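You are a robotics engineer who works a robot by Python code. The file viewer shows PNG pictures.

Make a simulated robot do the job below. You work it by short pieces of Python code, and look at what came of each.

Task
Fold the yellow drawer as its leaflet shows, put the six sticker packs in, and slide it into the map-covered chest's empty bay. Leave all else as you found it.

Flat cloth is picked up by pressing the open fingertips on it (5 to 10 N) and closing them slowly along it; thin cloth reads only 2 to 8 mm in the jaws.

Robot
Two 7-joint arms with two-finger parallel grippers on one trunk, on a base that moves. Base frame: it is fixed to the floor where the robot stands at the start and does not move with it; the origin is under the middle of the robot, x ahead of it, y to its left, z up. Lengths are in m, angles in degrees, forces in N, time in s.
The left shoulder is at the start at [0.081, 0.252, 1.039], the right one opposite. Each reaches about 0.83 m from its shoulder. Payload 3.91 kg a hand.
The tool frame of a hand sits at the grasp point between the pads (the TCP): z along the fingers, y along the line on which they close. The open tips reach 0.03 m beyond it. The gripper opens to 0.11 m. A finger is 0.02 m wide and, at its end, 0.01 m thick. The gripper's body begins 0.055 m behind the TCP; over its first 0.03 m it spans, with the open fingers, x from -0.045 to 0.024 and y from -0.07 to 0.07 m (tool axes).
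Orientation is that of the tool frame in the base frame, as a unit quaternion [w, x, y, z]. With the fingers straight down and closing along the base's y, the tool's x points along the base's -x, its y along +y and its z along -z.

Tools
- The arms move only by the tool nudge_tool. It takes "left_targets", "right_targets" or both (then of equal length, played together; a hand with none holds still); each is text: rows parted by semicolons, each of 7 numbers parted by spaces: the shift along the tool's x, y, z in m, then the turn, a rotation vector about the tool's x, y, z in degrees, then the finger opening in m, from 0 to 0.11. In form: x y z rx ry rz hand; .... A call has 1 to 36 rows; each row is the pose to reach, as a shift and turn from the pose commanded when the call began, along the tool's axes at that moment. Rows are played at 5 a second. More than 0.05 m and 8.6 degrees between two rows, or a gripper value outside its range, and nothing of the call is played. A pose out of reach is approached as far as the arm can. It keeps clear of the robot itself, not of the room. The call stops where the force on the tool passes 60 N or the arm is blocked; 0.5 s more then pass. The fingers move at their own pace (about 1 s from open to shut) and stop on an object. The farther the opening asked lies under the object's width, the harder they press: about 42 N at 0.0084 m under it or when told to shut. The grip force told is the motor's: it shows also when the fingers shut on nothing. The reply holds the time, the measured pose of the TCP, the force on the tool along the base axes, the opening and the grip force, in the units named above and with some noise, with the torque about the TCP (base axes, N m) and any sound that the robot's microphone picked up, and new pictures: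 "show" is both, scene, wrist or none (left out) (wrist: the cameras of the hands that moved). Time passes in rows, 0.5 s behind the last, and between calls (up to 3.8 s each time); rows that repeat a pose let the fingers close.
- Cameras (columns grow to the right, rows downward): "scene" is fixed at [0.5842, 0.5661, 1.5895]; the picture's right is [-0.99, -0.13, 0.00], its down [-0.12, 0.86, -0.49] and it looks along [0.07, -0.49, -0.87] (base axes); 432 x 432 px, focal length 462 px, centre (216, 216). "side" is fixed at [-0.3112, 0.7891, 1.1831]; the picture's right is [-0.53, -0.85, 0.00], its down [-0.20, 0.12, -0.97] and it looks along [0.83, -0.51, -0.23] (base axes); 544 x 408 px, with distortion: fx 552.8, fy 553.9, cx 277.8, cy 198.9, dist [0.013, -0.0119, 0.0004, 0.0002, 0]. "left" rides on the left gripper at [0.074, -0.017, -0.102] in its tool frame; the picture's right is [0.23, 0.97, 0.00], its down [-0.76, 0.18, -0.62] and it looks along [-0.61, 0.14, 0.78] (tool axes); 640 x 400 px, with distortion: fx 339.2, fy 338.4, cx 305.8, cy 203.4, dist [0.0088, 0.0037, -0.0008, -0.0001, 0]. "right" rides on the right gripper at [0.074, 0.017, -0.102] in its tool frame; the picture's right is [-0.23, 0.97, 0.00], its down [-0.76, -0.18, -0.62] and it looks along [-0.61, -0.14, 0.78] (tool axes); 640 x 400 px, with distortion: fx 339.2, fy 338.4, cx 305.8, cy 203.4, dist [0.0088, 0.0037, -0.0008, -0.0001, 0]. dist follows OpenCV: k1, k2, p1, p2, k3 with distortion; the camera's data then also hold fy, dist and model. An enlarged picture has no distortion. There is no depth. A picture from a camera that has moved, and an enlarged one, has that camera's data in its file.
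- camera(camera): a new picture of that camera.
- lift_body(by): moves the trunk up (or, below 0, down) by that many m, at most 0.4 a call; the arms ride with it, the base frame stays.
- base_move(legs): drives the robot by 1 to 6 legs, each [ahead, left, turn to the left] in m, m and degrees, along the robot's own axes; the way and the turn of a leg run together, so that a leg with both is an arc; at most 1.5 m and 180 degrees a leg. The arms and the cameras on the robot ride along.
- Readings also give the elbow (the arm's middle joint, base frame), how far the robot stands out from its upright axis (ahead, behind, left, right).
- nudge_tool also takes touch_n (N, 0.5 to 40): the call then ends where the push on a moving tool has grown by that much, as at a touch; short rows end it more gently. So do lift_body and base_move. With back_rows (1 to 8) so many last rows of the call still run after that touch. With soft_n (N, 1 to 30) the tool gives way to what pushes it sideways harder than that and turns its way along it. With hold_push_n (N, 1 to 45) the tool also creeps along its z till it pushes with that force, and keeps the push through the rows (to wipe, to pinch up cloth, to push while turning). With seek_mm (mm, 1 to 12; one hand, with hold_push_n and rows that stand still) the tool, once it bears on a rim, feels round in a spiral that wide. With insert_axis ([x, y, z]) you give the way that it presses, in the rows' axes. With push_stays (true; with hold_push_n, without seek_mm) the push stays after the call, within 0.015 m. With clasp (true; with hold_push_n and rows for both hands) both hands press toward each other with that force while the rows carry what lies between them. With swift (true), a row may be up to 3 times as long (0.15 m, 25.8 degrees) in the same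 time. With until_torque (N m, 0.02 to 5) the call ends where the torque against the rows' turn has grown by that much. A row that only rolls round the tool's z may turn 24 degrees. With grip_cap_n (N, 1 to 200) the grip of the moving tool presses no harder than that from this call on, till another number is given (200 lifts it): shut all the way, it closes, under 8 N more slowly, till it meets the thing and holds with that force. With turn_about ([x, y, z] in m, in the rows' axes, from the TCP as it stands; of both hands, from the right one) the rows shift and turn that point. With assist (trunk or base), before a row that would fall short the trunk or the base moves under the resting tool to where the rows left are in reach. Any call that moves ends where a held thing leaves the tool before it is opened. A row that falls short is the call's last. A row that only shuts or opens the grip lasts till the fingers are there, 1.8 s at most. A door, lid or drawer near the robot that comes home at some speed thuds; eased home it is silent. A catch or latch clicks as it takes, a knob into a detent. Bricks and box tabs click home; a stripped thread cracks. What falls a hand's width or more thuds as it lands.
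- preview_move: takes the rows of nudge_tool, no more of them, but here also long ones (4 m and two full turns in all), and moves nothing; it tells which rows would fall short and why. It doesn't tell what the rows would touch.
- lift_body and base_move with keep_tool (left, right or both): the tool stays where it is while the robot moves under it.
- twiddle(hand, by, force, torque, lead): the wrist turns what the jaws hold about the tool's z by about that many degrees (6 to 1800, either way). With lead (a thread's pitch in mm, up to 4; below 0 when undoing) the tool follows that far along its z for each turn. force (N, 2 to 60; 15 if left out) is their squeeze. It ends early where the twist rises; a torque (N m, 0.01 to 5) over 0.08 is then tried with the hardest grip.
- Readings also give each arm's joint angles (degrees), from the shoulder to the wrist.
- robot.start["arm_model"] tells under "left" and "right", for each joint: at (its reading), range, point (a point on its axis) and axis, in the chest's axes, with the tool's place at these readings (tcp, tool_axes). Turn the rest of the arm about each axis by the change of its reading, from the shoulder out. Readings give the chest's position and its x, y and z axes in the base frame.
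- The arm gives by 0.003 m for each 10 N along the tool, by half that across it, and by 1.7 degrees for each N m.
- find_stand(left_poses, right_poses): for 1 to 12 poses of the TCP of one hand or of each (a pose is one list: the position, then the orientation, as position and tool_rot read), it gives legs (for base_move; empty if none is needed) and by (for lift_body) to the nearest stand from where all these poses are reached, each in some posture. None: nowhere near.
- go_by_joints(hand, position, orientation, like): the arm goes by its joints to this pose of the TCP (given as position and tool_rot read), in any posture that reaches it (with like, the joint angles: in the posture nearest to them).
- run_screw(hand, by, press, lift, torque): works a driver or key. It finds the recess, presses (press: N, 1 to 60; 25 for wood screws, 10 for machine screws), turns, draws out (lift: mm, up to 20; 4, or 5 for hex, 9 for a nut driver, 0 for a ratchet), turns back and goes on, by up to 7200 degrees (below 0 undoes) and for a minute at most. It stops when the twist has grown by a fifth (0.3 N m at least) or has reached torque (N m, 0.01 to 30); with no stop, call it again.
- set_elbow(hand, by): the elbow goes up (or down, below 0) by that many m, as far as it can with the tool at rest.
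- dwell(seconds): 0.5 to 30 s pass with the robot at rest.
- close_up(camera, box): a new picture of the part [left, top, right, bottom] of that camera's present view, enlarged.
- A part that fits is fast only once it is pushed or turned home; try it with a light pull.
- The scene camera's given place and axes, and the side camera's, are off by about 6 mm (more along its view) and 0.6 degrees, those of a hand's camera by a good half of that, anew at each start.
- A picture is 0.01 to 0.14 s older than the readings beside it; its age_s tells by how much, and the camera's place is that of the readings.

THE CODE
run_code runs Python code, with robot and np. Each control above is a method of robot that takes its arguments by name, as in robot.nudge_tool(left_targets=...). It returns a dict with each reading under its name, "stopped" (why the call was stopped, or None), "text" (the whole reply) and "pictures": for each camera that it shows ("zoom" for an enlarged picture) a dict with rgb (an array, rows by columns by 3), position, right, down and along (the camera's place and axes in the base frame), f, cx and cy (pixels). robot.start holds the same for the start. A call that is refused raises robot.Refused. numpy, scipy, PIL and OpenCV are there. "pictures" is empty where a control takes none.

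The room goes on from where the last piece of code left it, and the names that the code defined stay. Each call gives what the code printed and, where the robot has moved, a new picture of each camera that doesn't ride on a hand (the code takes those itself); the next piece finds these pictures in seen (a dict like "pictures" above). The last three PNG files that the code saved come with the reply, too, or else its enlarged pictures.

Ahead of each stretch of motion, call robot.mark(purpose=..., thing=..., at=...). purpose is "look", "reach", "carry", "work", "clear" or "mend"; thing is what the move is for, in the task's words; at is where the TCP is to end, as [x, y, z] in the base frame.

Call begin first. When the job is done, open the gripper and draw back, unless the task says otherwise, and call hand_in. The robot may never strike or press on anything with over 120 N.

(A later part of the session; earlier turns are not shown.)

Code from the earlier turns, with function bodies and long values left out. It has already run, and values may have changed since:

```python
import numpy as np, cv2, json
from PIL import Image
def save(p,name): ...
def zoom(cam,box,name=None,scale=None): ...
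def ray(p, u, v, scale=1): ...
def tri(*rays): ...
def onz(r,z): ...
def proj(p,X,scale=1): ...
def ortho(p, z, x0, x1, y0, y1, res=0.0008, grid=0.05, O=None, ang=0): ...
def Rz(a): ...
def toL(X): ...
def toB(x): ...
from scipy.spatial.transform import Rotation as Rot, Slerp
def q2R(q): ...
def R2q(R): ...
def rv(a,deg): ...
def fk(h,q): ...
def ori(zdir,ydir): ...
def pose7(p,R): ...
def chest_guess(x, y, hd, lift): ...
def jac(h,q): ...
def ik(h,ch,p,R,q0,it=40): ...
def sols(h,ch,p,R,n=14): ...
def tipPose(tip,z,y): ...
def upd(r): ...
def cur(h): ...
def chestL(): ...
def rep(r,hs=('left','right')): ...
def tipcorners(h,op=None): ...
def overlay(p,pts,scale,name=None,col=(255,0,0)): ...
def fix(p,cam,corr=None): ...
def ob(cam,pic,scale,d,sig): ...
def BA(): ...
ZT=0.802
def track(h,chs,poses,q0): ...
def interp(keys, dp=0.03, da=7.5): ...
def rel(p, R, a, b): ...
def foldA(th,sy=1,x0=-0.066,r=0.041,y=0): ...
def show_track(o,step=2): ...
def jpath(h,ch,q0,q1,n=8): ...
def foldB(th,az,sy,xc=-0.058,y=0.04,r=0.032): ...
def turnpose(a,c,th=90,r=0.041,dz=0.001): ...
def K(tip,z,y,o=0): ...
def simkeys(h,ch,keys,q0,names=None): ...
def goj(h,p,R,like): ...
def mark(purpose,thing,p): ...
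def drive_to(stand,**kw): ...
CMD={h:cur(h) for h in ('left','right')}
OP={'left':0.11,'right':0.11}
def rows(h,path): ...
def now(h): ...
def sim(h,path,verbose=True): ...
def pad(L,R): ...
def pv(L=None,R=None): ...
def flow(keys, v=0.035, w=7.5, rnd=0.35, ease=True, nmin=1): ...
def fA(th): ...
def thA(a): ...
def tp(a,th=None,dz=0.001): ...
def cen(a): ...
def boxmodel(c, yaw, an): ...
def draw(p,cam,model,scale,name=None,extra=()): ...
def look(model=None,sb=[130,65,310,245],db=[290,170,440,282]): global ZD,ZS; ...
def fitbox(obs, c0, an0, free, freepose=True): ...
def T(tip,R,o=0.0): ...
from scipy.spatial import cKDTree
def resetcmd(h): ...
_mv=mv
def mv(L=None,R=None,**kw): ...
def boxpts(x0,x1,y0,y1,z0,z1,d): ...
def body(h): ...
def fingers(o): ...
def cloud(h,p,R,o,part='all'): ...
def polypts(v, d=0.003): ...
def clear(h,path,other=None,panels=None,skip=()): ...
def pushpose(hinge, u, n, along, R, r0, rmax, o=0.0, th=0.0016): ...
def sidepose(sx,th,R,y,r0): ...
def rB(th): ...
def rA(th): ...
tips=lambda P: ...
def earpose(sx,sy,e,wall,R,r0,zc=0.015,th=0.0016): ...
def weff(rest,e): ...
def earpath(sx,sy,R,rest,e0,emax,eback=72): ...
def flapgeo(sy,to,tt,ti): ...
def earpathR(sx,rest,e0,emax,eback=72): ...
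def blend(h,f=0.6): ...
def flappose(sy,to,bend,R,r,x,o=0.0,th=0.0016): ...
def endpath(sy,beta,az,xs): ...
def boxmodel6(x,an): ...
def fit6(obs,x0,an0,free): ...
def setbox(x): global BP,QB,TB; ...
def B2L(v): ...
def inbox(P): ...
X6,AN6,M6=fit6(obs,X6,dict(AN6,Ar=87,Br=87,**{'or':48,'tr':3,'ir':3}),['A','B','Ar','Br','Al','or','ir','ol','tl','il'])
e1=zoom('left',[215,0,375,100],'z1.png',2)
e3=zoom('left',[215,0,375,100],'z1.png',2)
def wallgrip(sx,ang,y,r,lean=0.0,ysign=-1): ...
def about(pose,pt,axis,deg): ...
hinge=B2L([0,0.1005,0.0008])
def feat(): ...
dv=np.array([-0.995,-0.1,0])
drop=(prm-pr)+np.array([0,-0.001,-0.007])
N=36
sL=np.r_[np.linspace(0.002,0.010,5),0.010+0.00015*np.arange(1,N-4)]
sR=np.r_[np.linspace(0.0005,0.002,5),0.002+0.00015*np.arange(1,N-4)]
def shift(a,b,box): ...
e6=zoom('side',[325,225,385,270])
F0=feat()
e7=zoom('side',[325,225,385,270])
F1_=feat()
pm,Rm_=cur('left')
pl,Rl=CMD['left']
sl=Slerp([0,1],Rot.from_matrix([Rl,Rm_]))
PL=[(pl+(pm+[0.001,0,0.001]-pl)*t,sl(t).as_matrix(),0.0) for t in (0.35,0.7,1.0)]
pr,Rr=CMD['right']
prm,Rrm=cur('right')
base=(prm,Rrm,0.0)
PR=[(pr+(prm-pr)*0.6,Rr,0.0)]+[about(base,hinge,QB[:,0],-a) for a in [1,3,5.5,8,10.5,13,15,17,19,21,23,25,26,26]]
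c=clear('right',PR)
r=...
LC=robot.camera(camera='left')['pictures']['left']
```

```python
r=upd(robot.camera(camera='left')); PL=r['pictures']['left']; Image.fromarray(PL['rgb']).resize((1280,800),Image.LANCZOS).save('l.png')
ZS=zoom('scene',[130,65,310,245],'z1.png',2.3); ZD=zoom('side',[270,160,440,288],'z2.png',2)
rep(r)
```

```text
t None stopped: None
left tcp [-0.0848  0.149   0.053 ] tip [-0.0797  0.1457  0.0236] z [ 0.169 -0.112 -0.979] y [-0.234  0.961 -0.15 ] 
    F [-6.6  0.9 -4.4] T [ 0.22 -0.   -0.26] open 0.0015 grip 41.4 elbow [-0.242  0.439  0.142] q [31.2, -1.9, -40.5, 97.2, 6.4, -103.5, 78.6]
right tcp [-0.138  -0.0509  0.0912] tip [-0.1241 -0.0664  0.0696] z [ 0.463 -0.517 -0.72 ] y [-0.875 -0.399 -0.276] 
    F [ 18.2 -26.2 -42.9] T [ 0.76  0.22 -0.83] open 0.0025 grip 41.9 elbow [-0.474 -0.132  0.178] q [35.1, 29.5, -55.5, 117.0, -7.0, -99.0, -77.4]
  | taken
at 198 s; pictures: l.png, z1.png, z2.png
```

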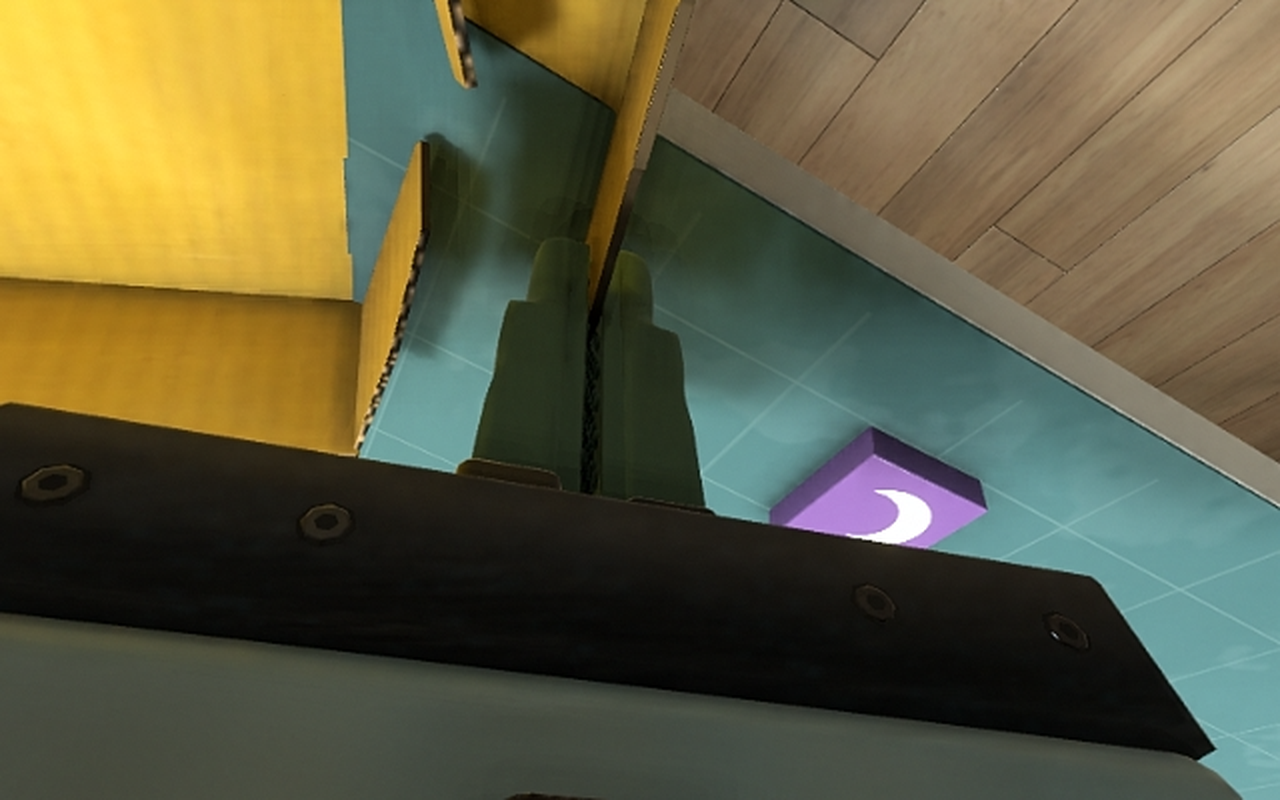

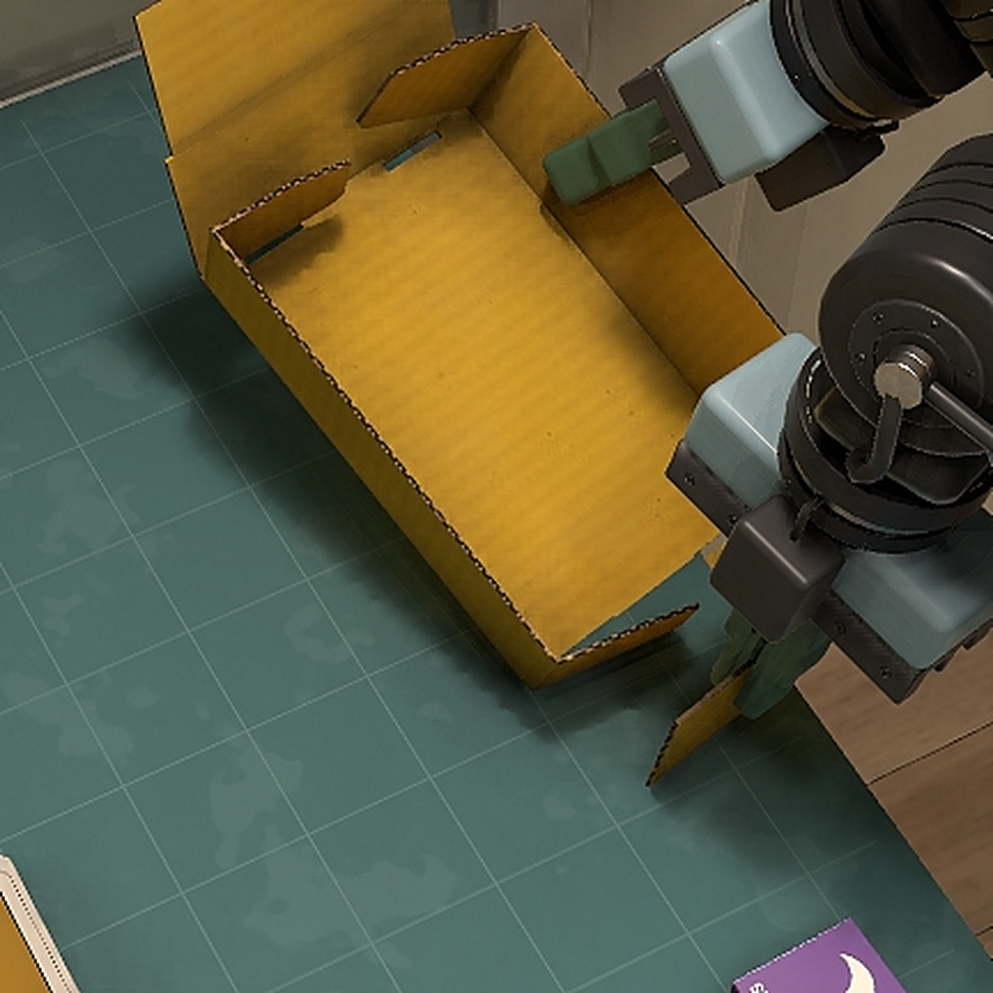

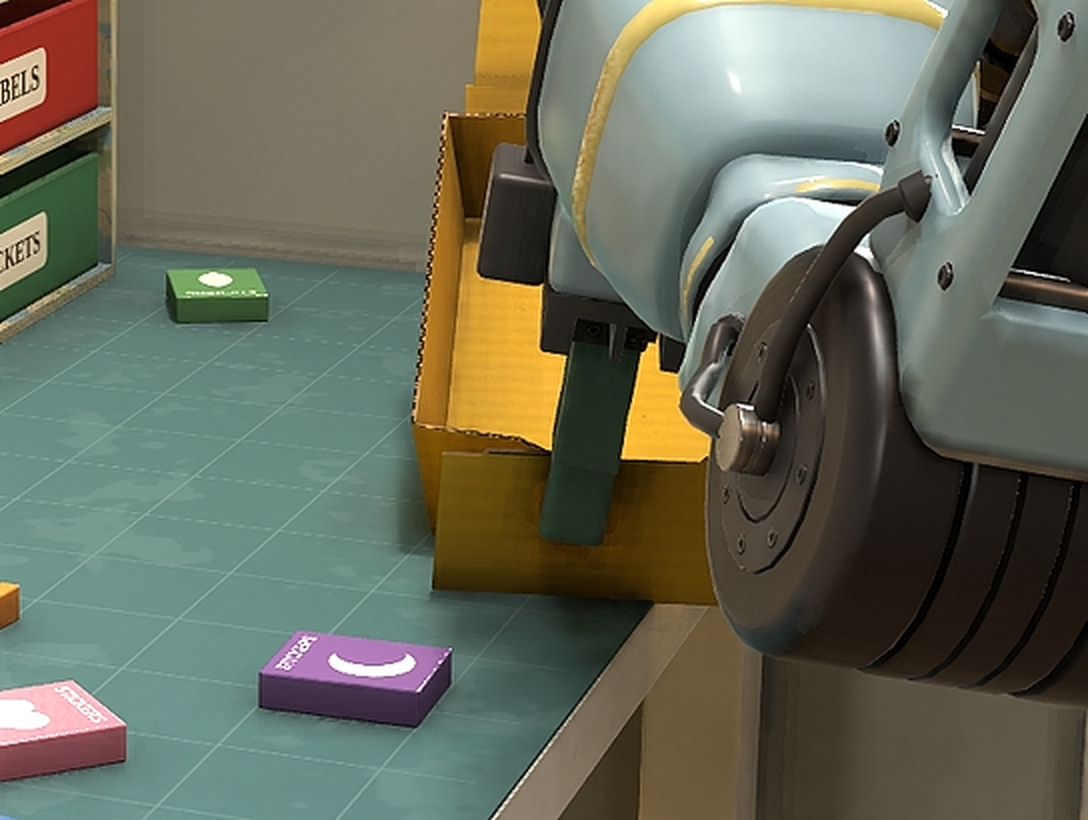

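```python
print(X6,AN6,hinge,QB,TB)
ZL=zoom('left',[130,0,290,180],'zl.png',1.5)
print(ZL['rgb'].shape)
```

```text
[-0.0606 -0.0138 14.174   0.0057 -5.2177  0.1905] {'A': np.float64(81.62750239733481), 'B': np.float64(68.14059429414462), 'Al': np.float64(74.65841686330363), 'Ar': np.float64(93.60205976625352), 'Bl': 86, 'Br': np.float64(80.8299358207302), 'ol': np.float64(2.5464754267824916), 'tl': np.float64(46.08980650657748), 'il': np.float64(38.17739375765683), 'or': np.float64(55.241478372451795), 'tr': 3, 'ir': np.float64(-4.391586171479496)} [-0.0852  0.0833 -0.0027] [[ 0.9696 -0.2441 -0.0191]
 [ 0.2449  0.9655  0.089 ]
 [-0.0033 -0.0909  0.9959]] [-0.0606 -0.0138  0.0057]
(397, 640, 3)
at 198 s; pictures: zl.png
```

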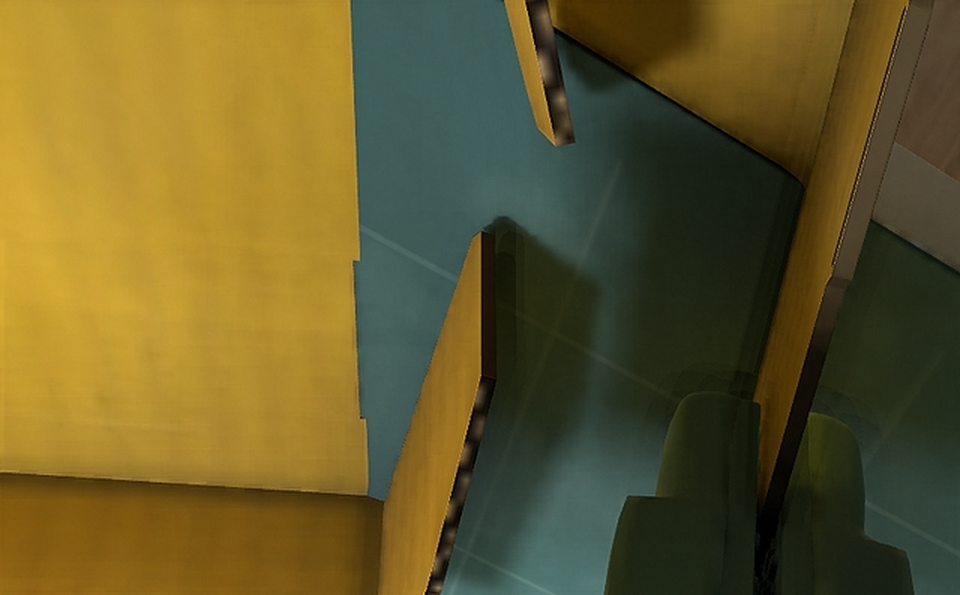

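```python
obs=[('scene',ZS,2.3,'A',1,(557,660)),('scene',ZS,2.3,'A',2,(215,230)),('scene',ZS,2.3,'A',0,(537,688)),('scene',ZS,2.3,'A',3,(205,277)),
('scene',ZS,2.3,'B',2,(533,25)),('scene',ZS,2.3,'B',3,(472,108)),('scene',ZS,2.3,'Al',3,(697,606)),('scene',ZS,2.3,'Ar',3,(347,162)),
('scene',ZS,2.3,'slot-1-1',0,(388,171)),('scene',ZS,2.3,'slot-1-1',1,(442,137)),
('side',ZD,2,'A',1,(414,423)),('side',ZD,2,'A',2,(444,114)),('side',ZD,2,'base',3,(466,218)),('scene',ZS,2.3,'or',1,(166,159))]
X7,AN7,M7=fit6(obs,[-0.063,-0.01,14,0.03,-19,0],AN6,['A','B','Al','Ar','or'])
AN7['ol']=-X7[4]-2; M7=boxmodel6(X7,AN7)
draw(ZS,'scene',M7,2.3,'z1.png'); draw(ZD,'side',M7,2,'z2.png'); draw(ZL,'left',M7,1.5,'zl.png')
setbox(X7); print('hinge now',B2L([0,0.1005,0.0008]), 'R tip in box',inbox(cur('right')[0]+0.03*cur('right')[1][:,2]))
```

```text
x [ -0.0629  -0.0096  12.9945   0.0321 -21.5529   0.2856] {'A': 81.5, 'B': 71.8, 'Al': 75.8, 'Ar': 93.3, 'Bl': 86.0, 'Br': 80.8, 'ol': 2.5, 'tl': 46.1, 'il': 38.2, 'or': 54.9, 'tr': 3.0, 'ir': -4.4} res [-1.  3. -4. -0. -4.  2.  2.  3. -1. -2. -4. -0.  4. -1.  5. -3. -0.  2.  1. -0.  0.  0.  2. -2.  0.  1. -0.  0.]
hinge now [-0.0841  0.0817 -0.0041] R tip in box [-0.0726 -0.0523  0.0193]
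at 198 s; pictures: z1.png, z2.png, zl.png
```

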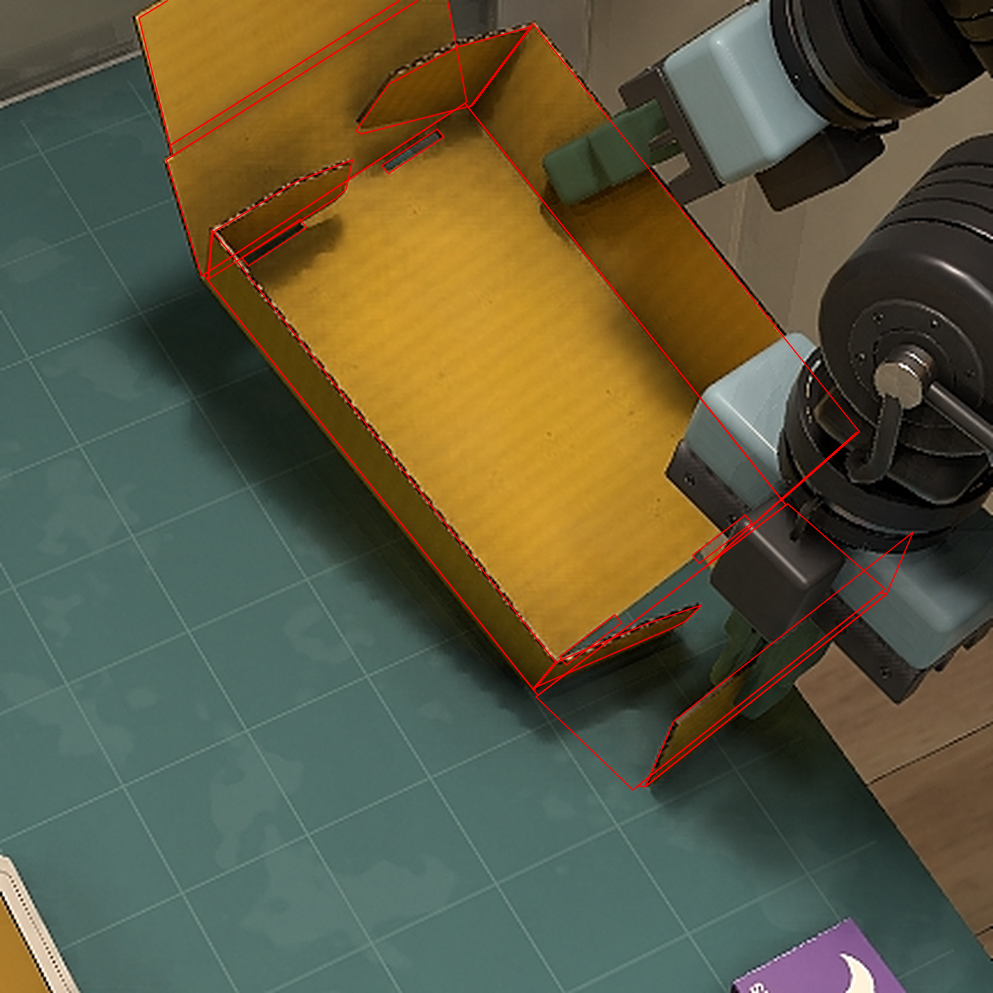

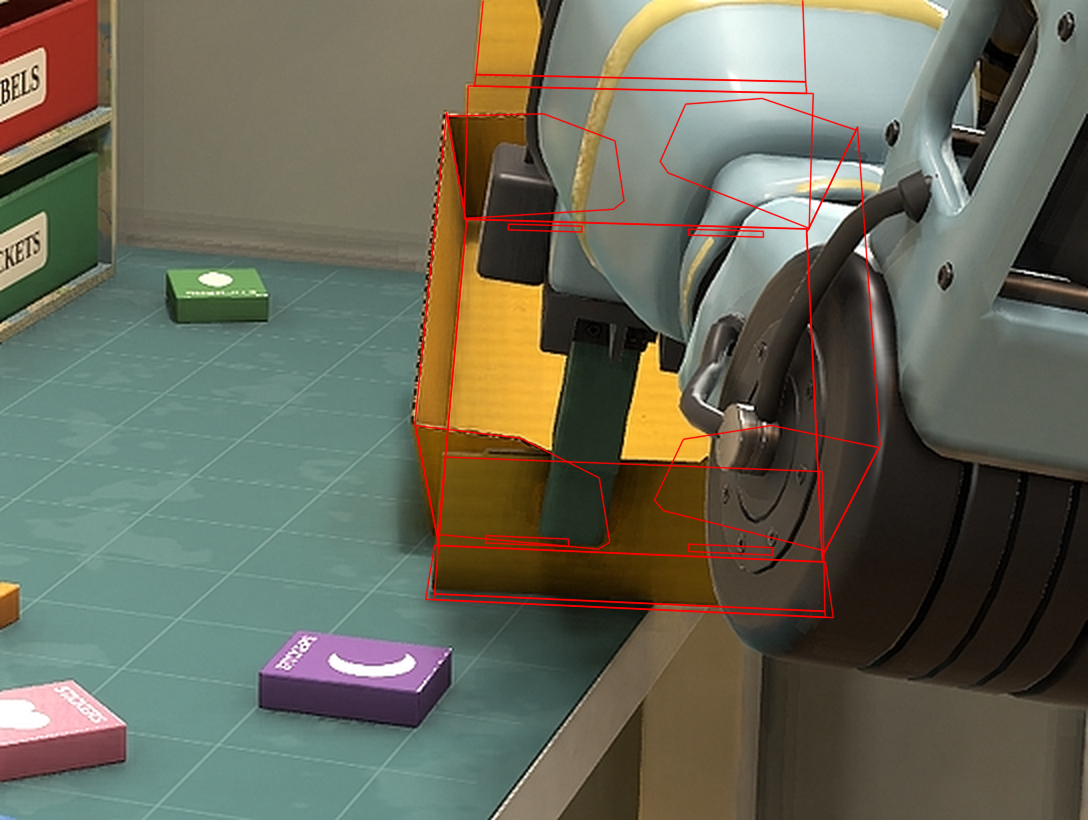

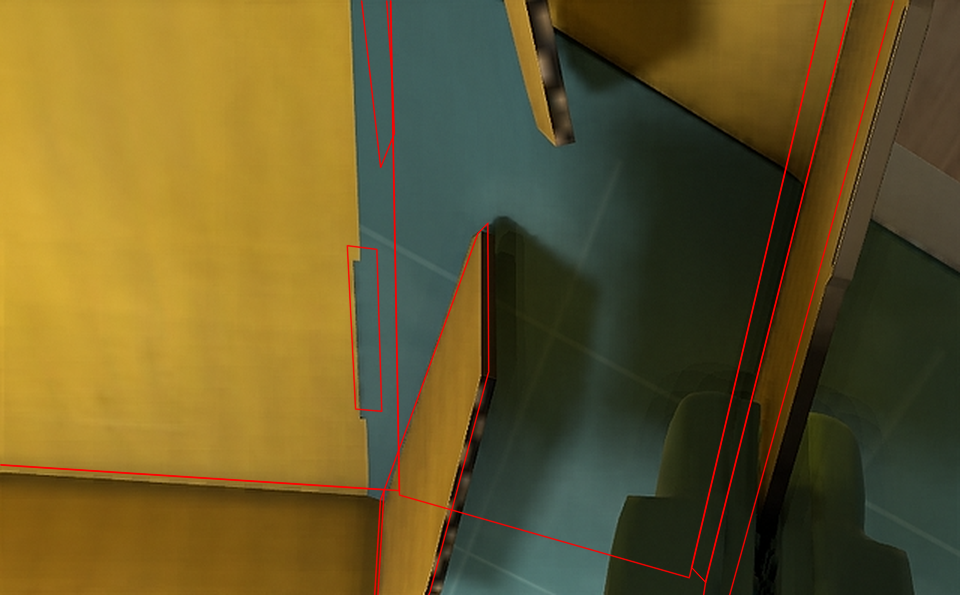

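```python
for k,v in list(globals().items()):
    if isinstance(v,dict) and 'rgb' in v: print(k,v['rgb'].shape,toL(v['position']).round(3),round(v['f']))
    elif isinstance(v,dict) and 'pictures' in v and v['pictures']: print(k,'reply',list(v['pictures']),v.get('time'))
import os,glob,time
for f in sorted(glob.glob('*.png'),key=os.path.getmtime): print(f,Image.open(f).size,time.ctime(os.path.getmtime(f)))
```

```text
r reply ['left'] None
z (432, 432, 3) [0.243 0.524 0.787] 1110
L0 (400, 640, 3) [-0.16   0.288  0.249] 339
R0 (400, 640, 3) [-0.37   0.115  0.267] 339
z1 (410, 544, 3) [-0.345  1.235  0.381] 3348
z2 (410, 544, 3) [-0.345  1.235  0.381] 3342
z3 (410, 544, 3) [-0.345  1.235  0.381] 2735
blank (432, 432, 3) [0.243 0.524 0.787] 1110
sblank (410, 544, 3) [-0.345  1.235  0.381] 2315
chest (432, 432, 3) [0.243 0.524 0.787] 1110
packs (432, 432, 3) [0.243 0.524 0.787] 1110
S0 (432, 432, 3) [0.243 0.524 0.787] 462
side0 (408, 544, 3) [-0.345  1.235  0.381] 553
st reply ['scene', 'right', 'left', 'side'] 0.0
ST reply ['scene', 'right', 'left', 'side'] 197.6
sch (410, 544, 3) [-0.345  1.235  0.381] 2312
sbl (410, 544, 3) [-0.345  1.235  0.381] 2006
sfi (410, 544, 3) [-0.345  1.235  0.381] 2063
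c1 (432, 432, 3) [0.243 0.524 0.787] 2775
c3 (410, 544, 3) [-0.345  1.235  0.381] 3357
L1 (400, 640, 3) [-0.16   0.288  0.248] 339
R1 (400, 640, 3) [-0.37   0.117  0.266] 339
bf (432, 432, 3) [0.249 0.534 0.798] 1110
S0f (432, 432, 3) [0.249 0.534 0.798] 462
cf (432, 432, 3) [0.249 0.534 0.798] 1110
sch2 (410, 544, 3) [-0.345  1.235  0.381] 2312
R2 (400, 640, 3) [-0.311  0.075  0.019] 339
c4 (432, 432, 3) [0.243 0.524 0.787] 1110
R2f (400, 640, 3) [-0.311  0.075  0.019] 339
R3 (400, 640, 3) [-0.239  0.077  0.018] 339
R3f (400, 640, 3) [-0.239  0.076  0.018] 339
sbl2 (410, 544, 3) [-0.345  1.235  0.381] 2007
ZS (432, 432, 3) [0.243 0.524 0.787] 1110
ZD (410, 544, 3) [-0.345  1.235  0.381] 1771
RC (400, 640, 3) [-0.202 -0.156  0.086] 339
ZSmax (432, 432, 3) [0.243 0.524 0.787] 1110
LC (400, 640, 3) [-0.168  0.124  0.145] 339
w1 (432, 432, 3) [0.243 0.524 0.787] 1665
w2 (410, 544, 3) [-0.345  1.235  0.381] 1840
e1 (397, 640, 3) [-0.163  0.129  0.139] 1353
e2 (410, 544, 3) [-0.345  1.235  0.381] 5019
e3 (397, 640, 3) [-0.164  0.128  0.146] 1353
e4 (410, 544, 3) [-0.345  1.235  0.381] 5019
e5 (410, 544, 3) [-0.345  1.235  0.381] 5019
F0 (432, 432, 3) [0.243 0.524 0.787] 1175
PL (400, 640, 3) [-0.168  0.124  0.145] 339
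F1_ (432, 432, 3) [0.243 0.524 0.787] 1175
e6 (410, 544, 3) [-0.345  1.235  0.381] 5012
e7 (410, 544, 3) [-0.345  1.235  0.381] 5012
ZL (397, 640, 3) [-0.168  0.124  0.145] 750
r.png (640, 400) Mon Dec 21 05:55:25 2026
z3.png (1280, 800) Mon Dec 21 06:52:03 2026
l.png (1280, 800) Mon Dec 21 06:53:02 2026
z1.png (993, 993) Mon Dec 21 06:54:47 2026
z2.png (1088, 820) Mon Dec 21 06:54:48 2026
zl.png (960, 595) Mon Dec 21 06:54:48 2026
at 198 s; pictures: none, as the robot has not moved
```

```python
Image.fromarray(F1_['rgb']).resize((993,993),Image.LANCZOS).save('a.png')
Image.fromarray(LC['rgb']).resize((1280,800),Image.LANCZOS).save('b.png')
a=np.vstack([e1['rgb'],e3['rgb']]); Image.fromarray(a).resize((960,1191),Image.LANCZOS).save('c.png')
```

```text
at 198 s; pictures: a.png, b.png, c.png
```

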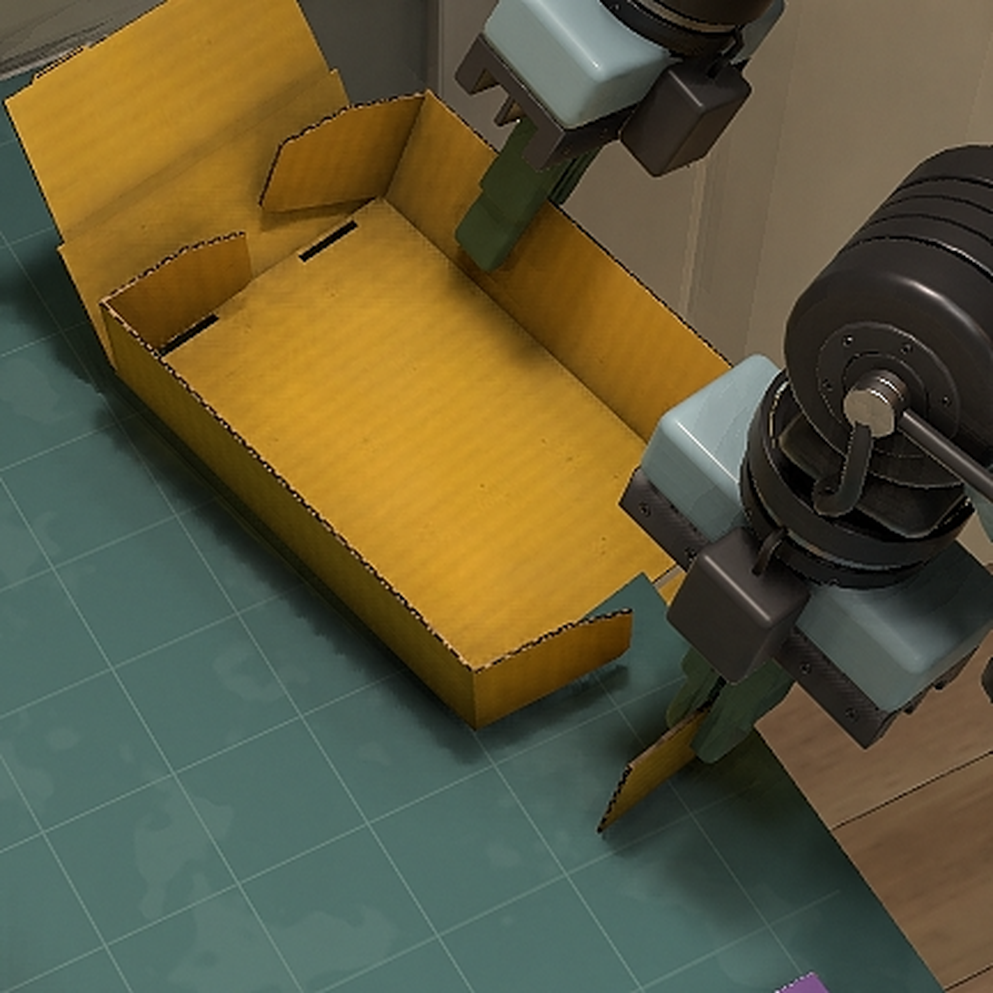

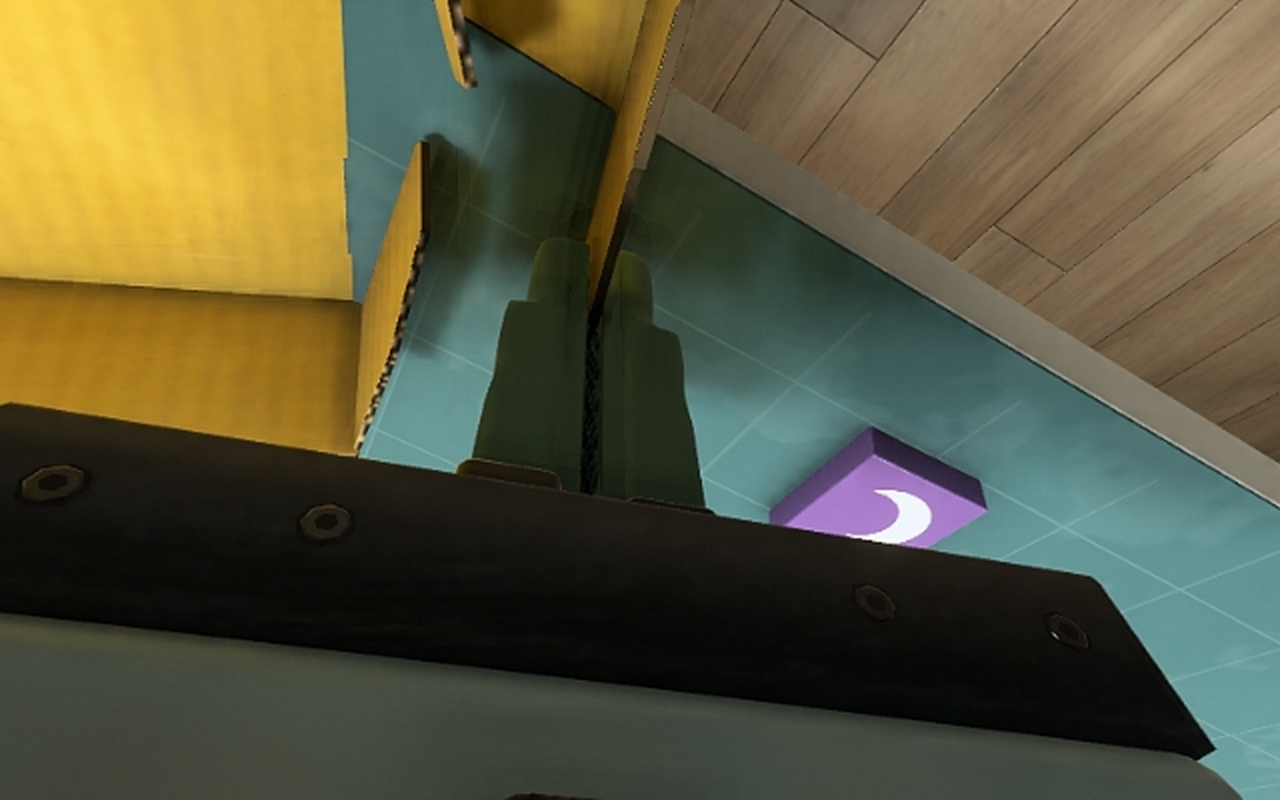

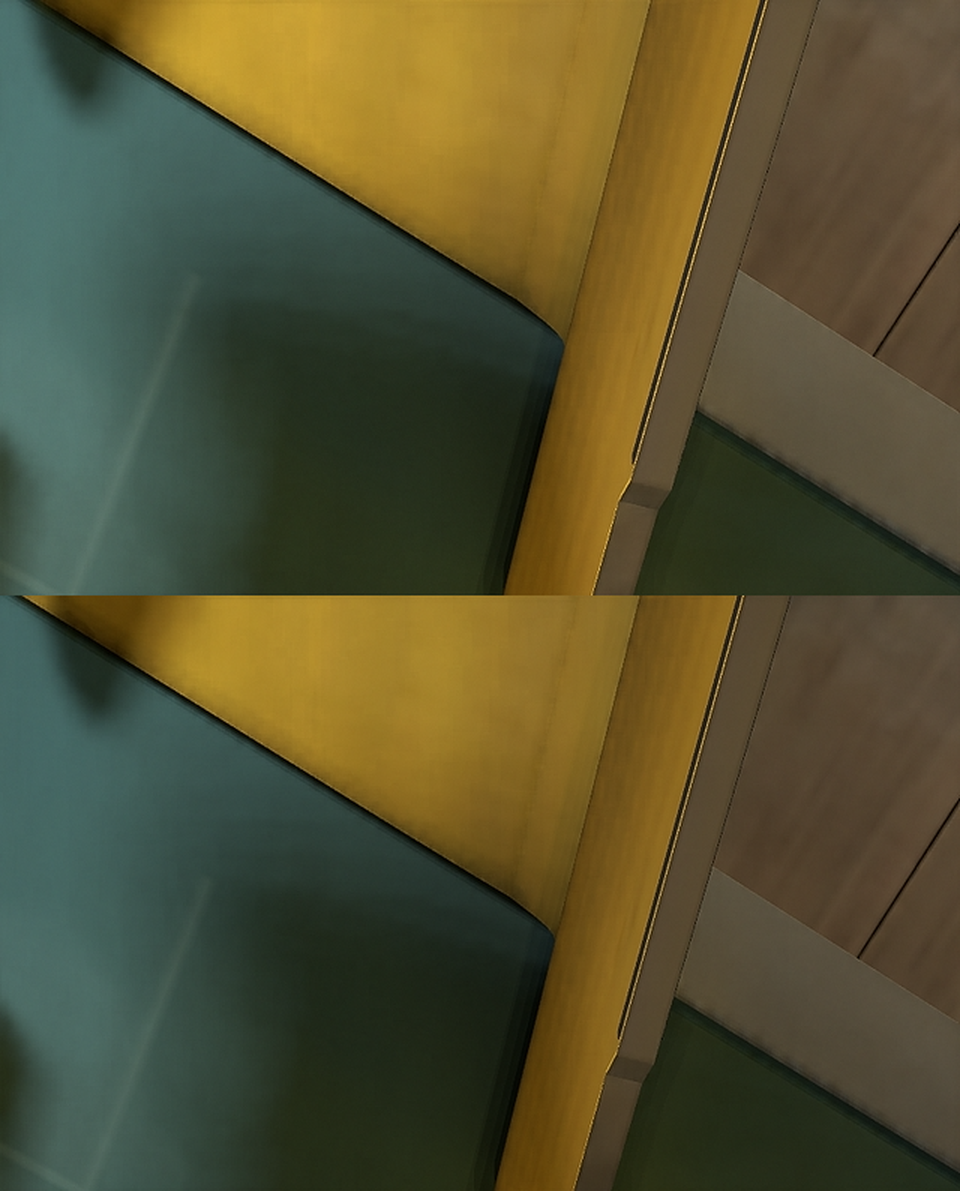

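```python
def crop(pic,box,s0,k):
    a=pic['rgb']; x0,y0,x1,y1=[int(v/s0) for v in box]
    return Image.fromarray(a[y0:y1,x0:x1]).resize(((x1-x0)*k,(y1-y0)*k),Image.BICUBIC),(x0,y0)
im,o1=crop(F1_,[560,520,720,680],2.3,14); im.save('a.png')
e8=zoom('scene',[222,150,270,198],'b.png',2.3)
print(o1)
for uv in [(642,573),(588,617)]:
    P=toL(onz(ray(fix(F1_,'scene'),*uv,2.3),ZT-0.0004)); setbox(X6); print(P,inbox(P))
setbox(X7)
```

```text
(243, 226)
[-0.105   0.0658 -0.0004] [-0.0235  0.0882  0.0019]
[-0.0779  0.073  -0.0004] [0.0046 0.0886 0.002 ]
at 198 s; pictures: a.png, b.png
```

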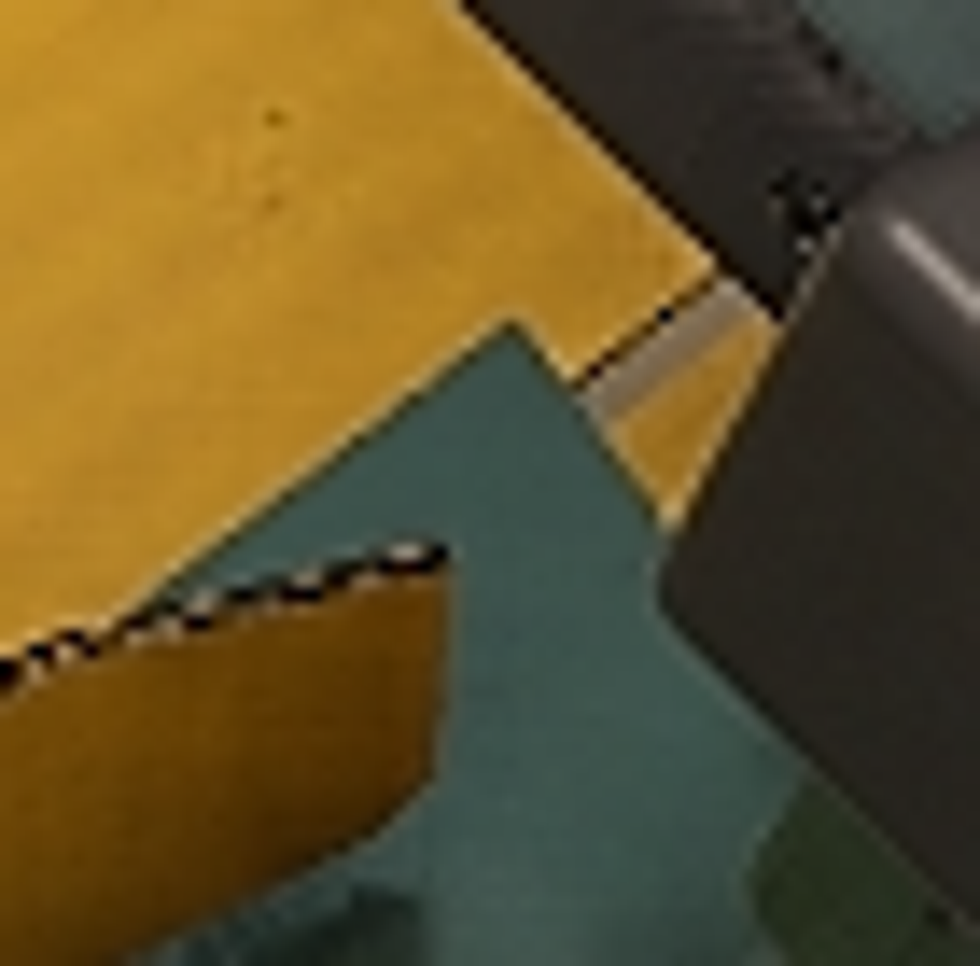

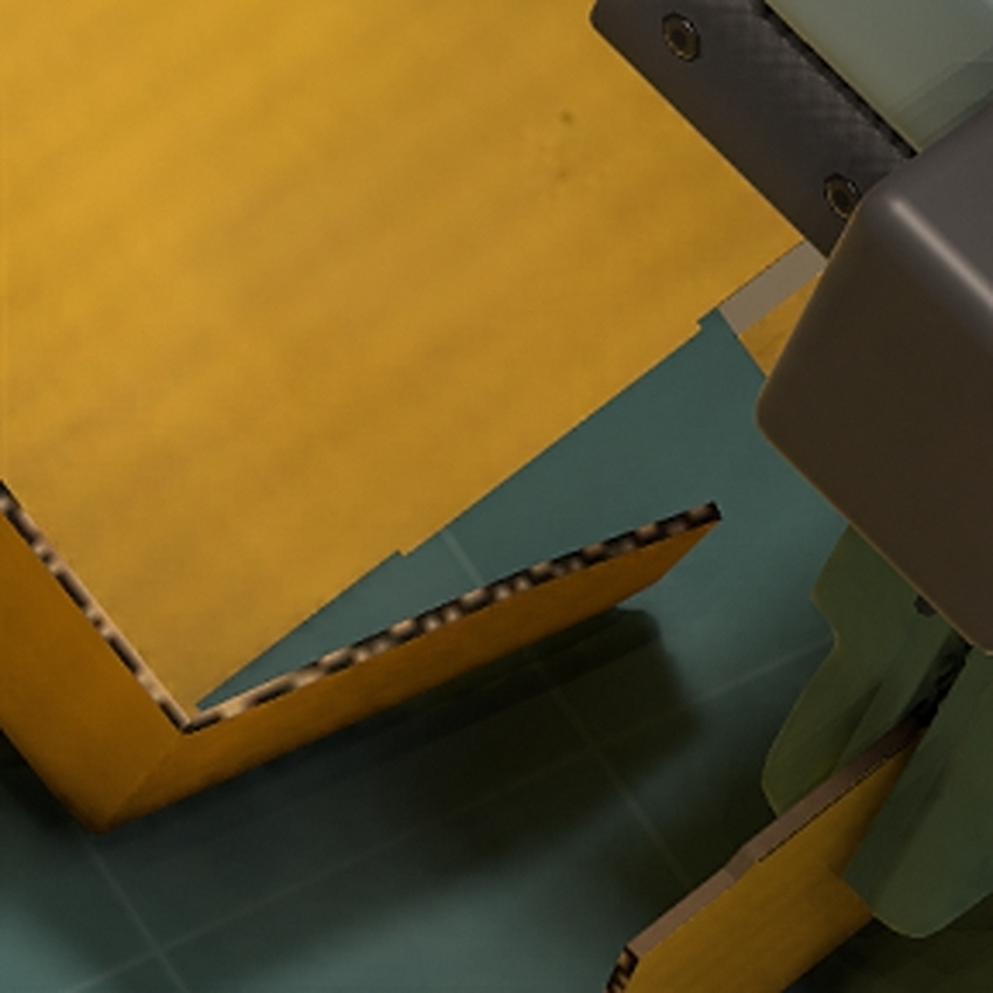

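```python
setbox(X7); hinge=B2L([0,0.0971,0.0008]); ax=QB[:,0].copy()
M7=boxmodel6(X7,AN7)
print(CMD['left'][0],cur('left')[0],OP)
for ys in (1,-1):
  for lean in (0.0,0.25):
    tip,Rg,u,n=wallgrip(1,AN7['A'],-0.068,0.014,lean=lean,ysign=ys)
    p0,R0_=CMD['left']
    k1=(p0-R0_[:,2]*0.012,R0_,0.016); k2=(p0-R0_[:,2]*0.05,R0_,0.02)
    mid=T(tip+u*0.075+QB[:,1]*0.04,Rg,0.024); pre=T(tip+u*0.05,Rg,0.024); g=T(tip,Rg,0.024)
    PLn=[(p0,R0_,0.016)]+flow([(p0,R0_,0.016),k2,mid,pre,g],v=0.03,w=8)
    print('ys',ys,'lean',lean,len(PLn)); 
    o=sim('left',PLn+[about(g,hinge,ax,-a) for a in (5,10,15,20,25)])
    clear('left',PLn,panels=M7,skip=('il','tl','ol'))
```

```text
[-0.0848  0.15    0.0551] [-0.0848  0.149   0.053 ] {'left': 0.0, 'right': 0.0}
ys 1 lean 0.0 19
sim left 24 rows; end q [ 52.   2. -41.  78.  49. -64. -18.] maxerr 0.0002 elbow y min 0.279 wrist y min 0.035 end elbow [-0.14  0.42  0.21]
clearance {'hand': 0.009, 'table': 0.022, 'base': 0.015, 'A': 0.011, 'Al': 0.017, 'Ar': 0.018, 'or': 0.027}
ys 1 lean 0.25 19
sim left 24 rows; end q [ 60.  -2. -44.  69.  47. -77. -15.] maxerr 0.0959 elbow y min 0.266 wrist y min 0.025 end elbow [-0.12  0.38  0.25]
clearance {'hand': 0.009, 'table': 0.022, 'wall': 0.187, 'base': 0.013, 'A': 0.011, 'Al': 0.017, 'Ar': 0.009, 'or': 0.026, 'ir': 0.03}
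ys -1 lean 0.0 19
sim left 24 rows; end q [ 46.  -6. -29.  78.  39. -72. 154.] maxerr 0.0002 elbow y min 0.276 wrist y min 0.035 end elbow [-0.18  0.39  0.19]
clearance {'hand': 0.001, 'table': 0.022, 'wall': 0.173, 'base': 0.015, 'A': 0.011, 'Al': 0.017, 'Ar': 0.018, 'or': 0.027}
ys -1 lean 0.25 18
sim left 23 rows; end q [ 66.   2. -56.  69.  56. -70. 171.] maxerr 0.0894 elbow y min 0.264 wrist y min 0.027 end elbow [-0.1   0.4   0.27]
clearance {'hand': 0.001, 'table': 0.022, 'wall': 0.137, 'base': 0.013, 'A': 0.011, 'Al': 0.017, 'Ar': 0.009, 'or': 0.026}
at 198 s; pictures: none, as the robot has not moved
```

```python
tip,Rg,u,n=wallgrip(1,AN7['A'],-0.068,0.014,lean=-0.08,ysign=1)
sl=Slerp([0,1],Rot.from_matrix([R0_,Rg]))
k2=(p0-R0_[:,2]*0.04,R0_,0.018)
k3=(np.array([-0.025,0.11,0.135]),sl(0.5).as_matrix(),0.022)
mid=T(tip+u*0.07+QB[:,1]*0.025+QB[:,0]*0.004,Rg,0.024); pre=T(tip+u*0.047,Rg,0.024); gL=T(tip,Rg,0.024)
PLn=[(p0,R0_,0.016)]+flow([(p0,R0_,0.016),k2,k3,mid,pre,gL],v=0.03,w=8)
o=sim('left',PLn+[about(gL,hinge,ax,-a) for a in (5,10,15,20,25,30)])
clear('left',PLn,panels=M7,skip=('il','tl','ol'))
ot=cKDTree(cloud('right',*cur('right'),0))
print([round(float(ot.query(cloud('left',*P)[::3])[0].min()),3) for P in PLn])
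pv(L=PLn)
sim('right',[about(now('right'),hinge,ax,-a) for a in (3,6,9,12,15,18,21,24)])
```

```text
sim left 24 rows; end q [ 46.   6. -39.  84.  52. -56. -22.] maxerr 0.0001 elbow y min 0.308 wrist y min 0.051 end elbow [-0.15  0.45  0.19]
clearance {'hand': 0.01, 'table': 0.022, 'base': 0.015, 'A': 0.011, 'Al': 0.017, 'Ar': 0.018, 'or': 0.028}
[0.023, 0.013, 0.01, 0.019, 0.029, 0.041, 0.048, 0.055, 0.06, 0.06, 0.062, 0.065, 0.069, 0.073, 0.072, 0.06, 0.051, 0.049]
sim left 18 rows; end q [ 69. -16. -46.  35.  48. -67. -22.] maxerr 0.0001 elbow y min 0.308 wrist y min 0.051 end elbow [-0.14  0.31  0.3 ]
preview: every row is in reach
sim right 8 rows; end q [  40.   22.  -73.  116.  -33. -114.  -81.] maxerr 0.0000 elbow y min -0.133 wrist y min 0.059 end elbow [-0.43 -0.11  0.17]
at 198 s; pictures: scene, side
```

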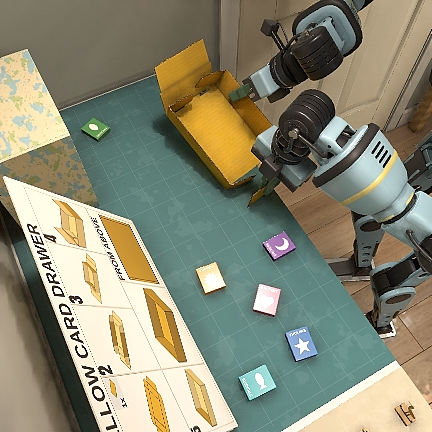

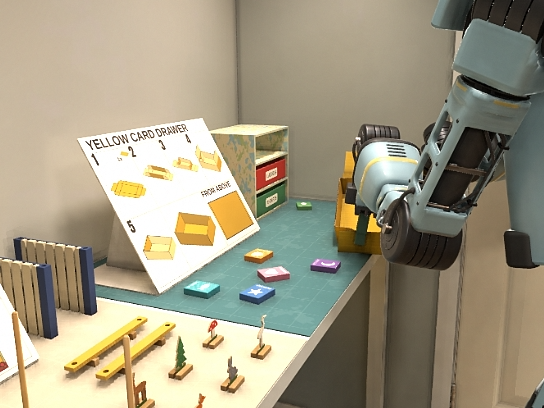

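```python
k2=(p0-R0_[:,2]*0.04-R0_[:,0]*0.03,R0_,0.018)
PLn=[(p0,R0_,0.016)]+flow([(p0,R0_,0.016),k2,k3,mid,pre,gL],v=0.03,w=8)
c=clear('left',PLn,panels=M7,skip=('il','tl','ol'))
mark('mend','yellow drawer',gL[0])
r=mv(L=PLn); rep(r,('right',))
r=upd(robot.camera(camera='left')); PL=r['pictures']['left']; Image.fromarray(PL['rgb']).resize((1280,800),Image.LANCZOS).save('l.png')
look(M7,sb=[130,55,310,235],db=[270,140,440,268])
```

```text
clearance {'hand': 0.02, 'table': 0.022, 'base': 0.015, 'A': 0.011, 'Al': 0.017, 'Ar': 0.018, 'or': 0.028}
left off by [ 1.6 -2.4 -2.3] mm 0.49 deg
t 202.9 stopped: None
left tcp [ 0.0199 -0.039   0.0951] tip [ 0.0183 -0.0529  0.0685] z [-0.054 -0.46  -0.886] y [ 0.974  0.173 -0.149] 
    F [-0.1  0.2  0.1] T [ 0.   -0.05  0.01] open 0.0238 grip 0.0 elbow [-0.148  0.305  0.303] q [69.4, -17.0, -43.3, 31.9, 46.7, -66.3, -23.6]
  | left joints allow a turn about the tool's z of: [150.0, -10.0]
t 202.9 stopped: None
right tcp [-0.1384 -0.0513  0.0903] tip [-0.1246 -0.0668  0.0686] z [ 0.46  -0.517 -0.722] y [-0.876 -0.4   -0.271] 
    F [ 15.2 -28.2 -42.6] T [ 0.77  0.23 -0.91] open 0.0023 grip 41.9 elbow [-0.474 -0.132  0.178] q [35.1, 29.5, -55.5, 116.9, -7.0, -99.2, -77.4]
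  | left joints allow a turn about the tool's z of: [150.0, -10.0]
at 203 s; pictures: scene, side, l.png, z1.png, z2.png
```

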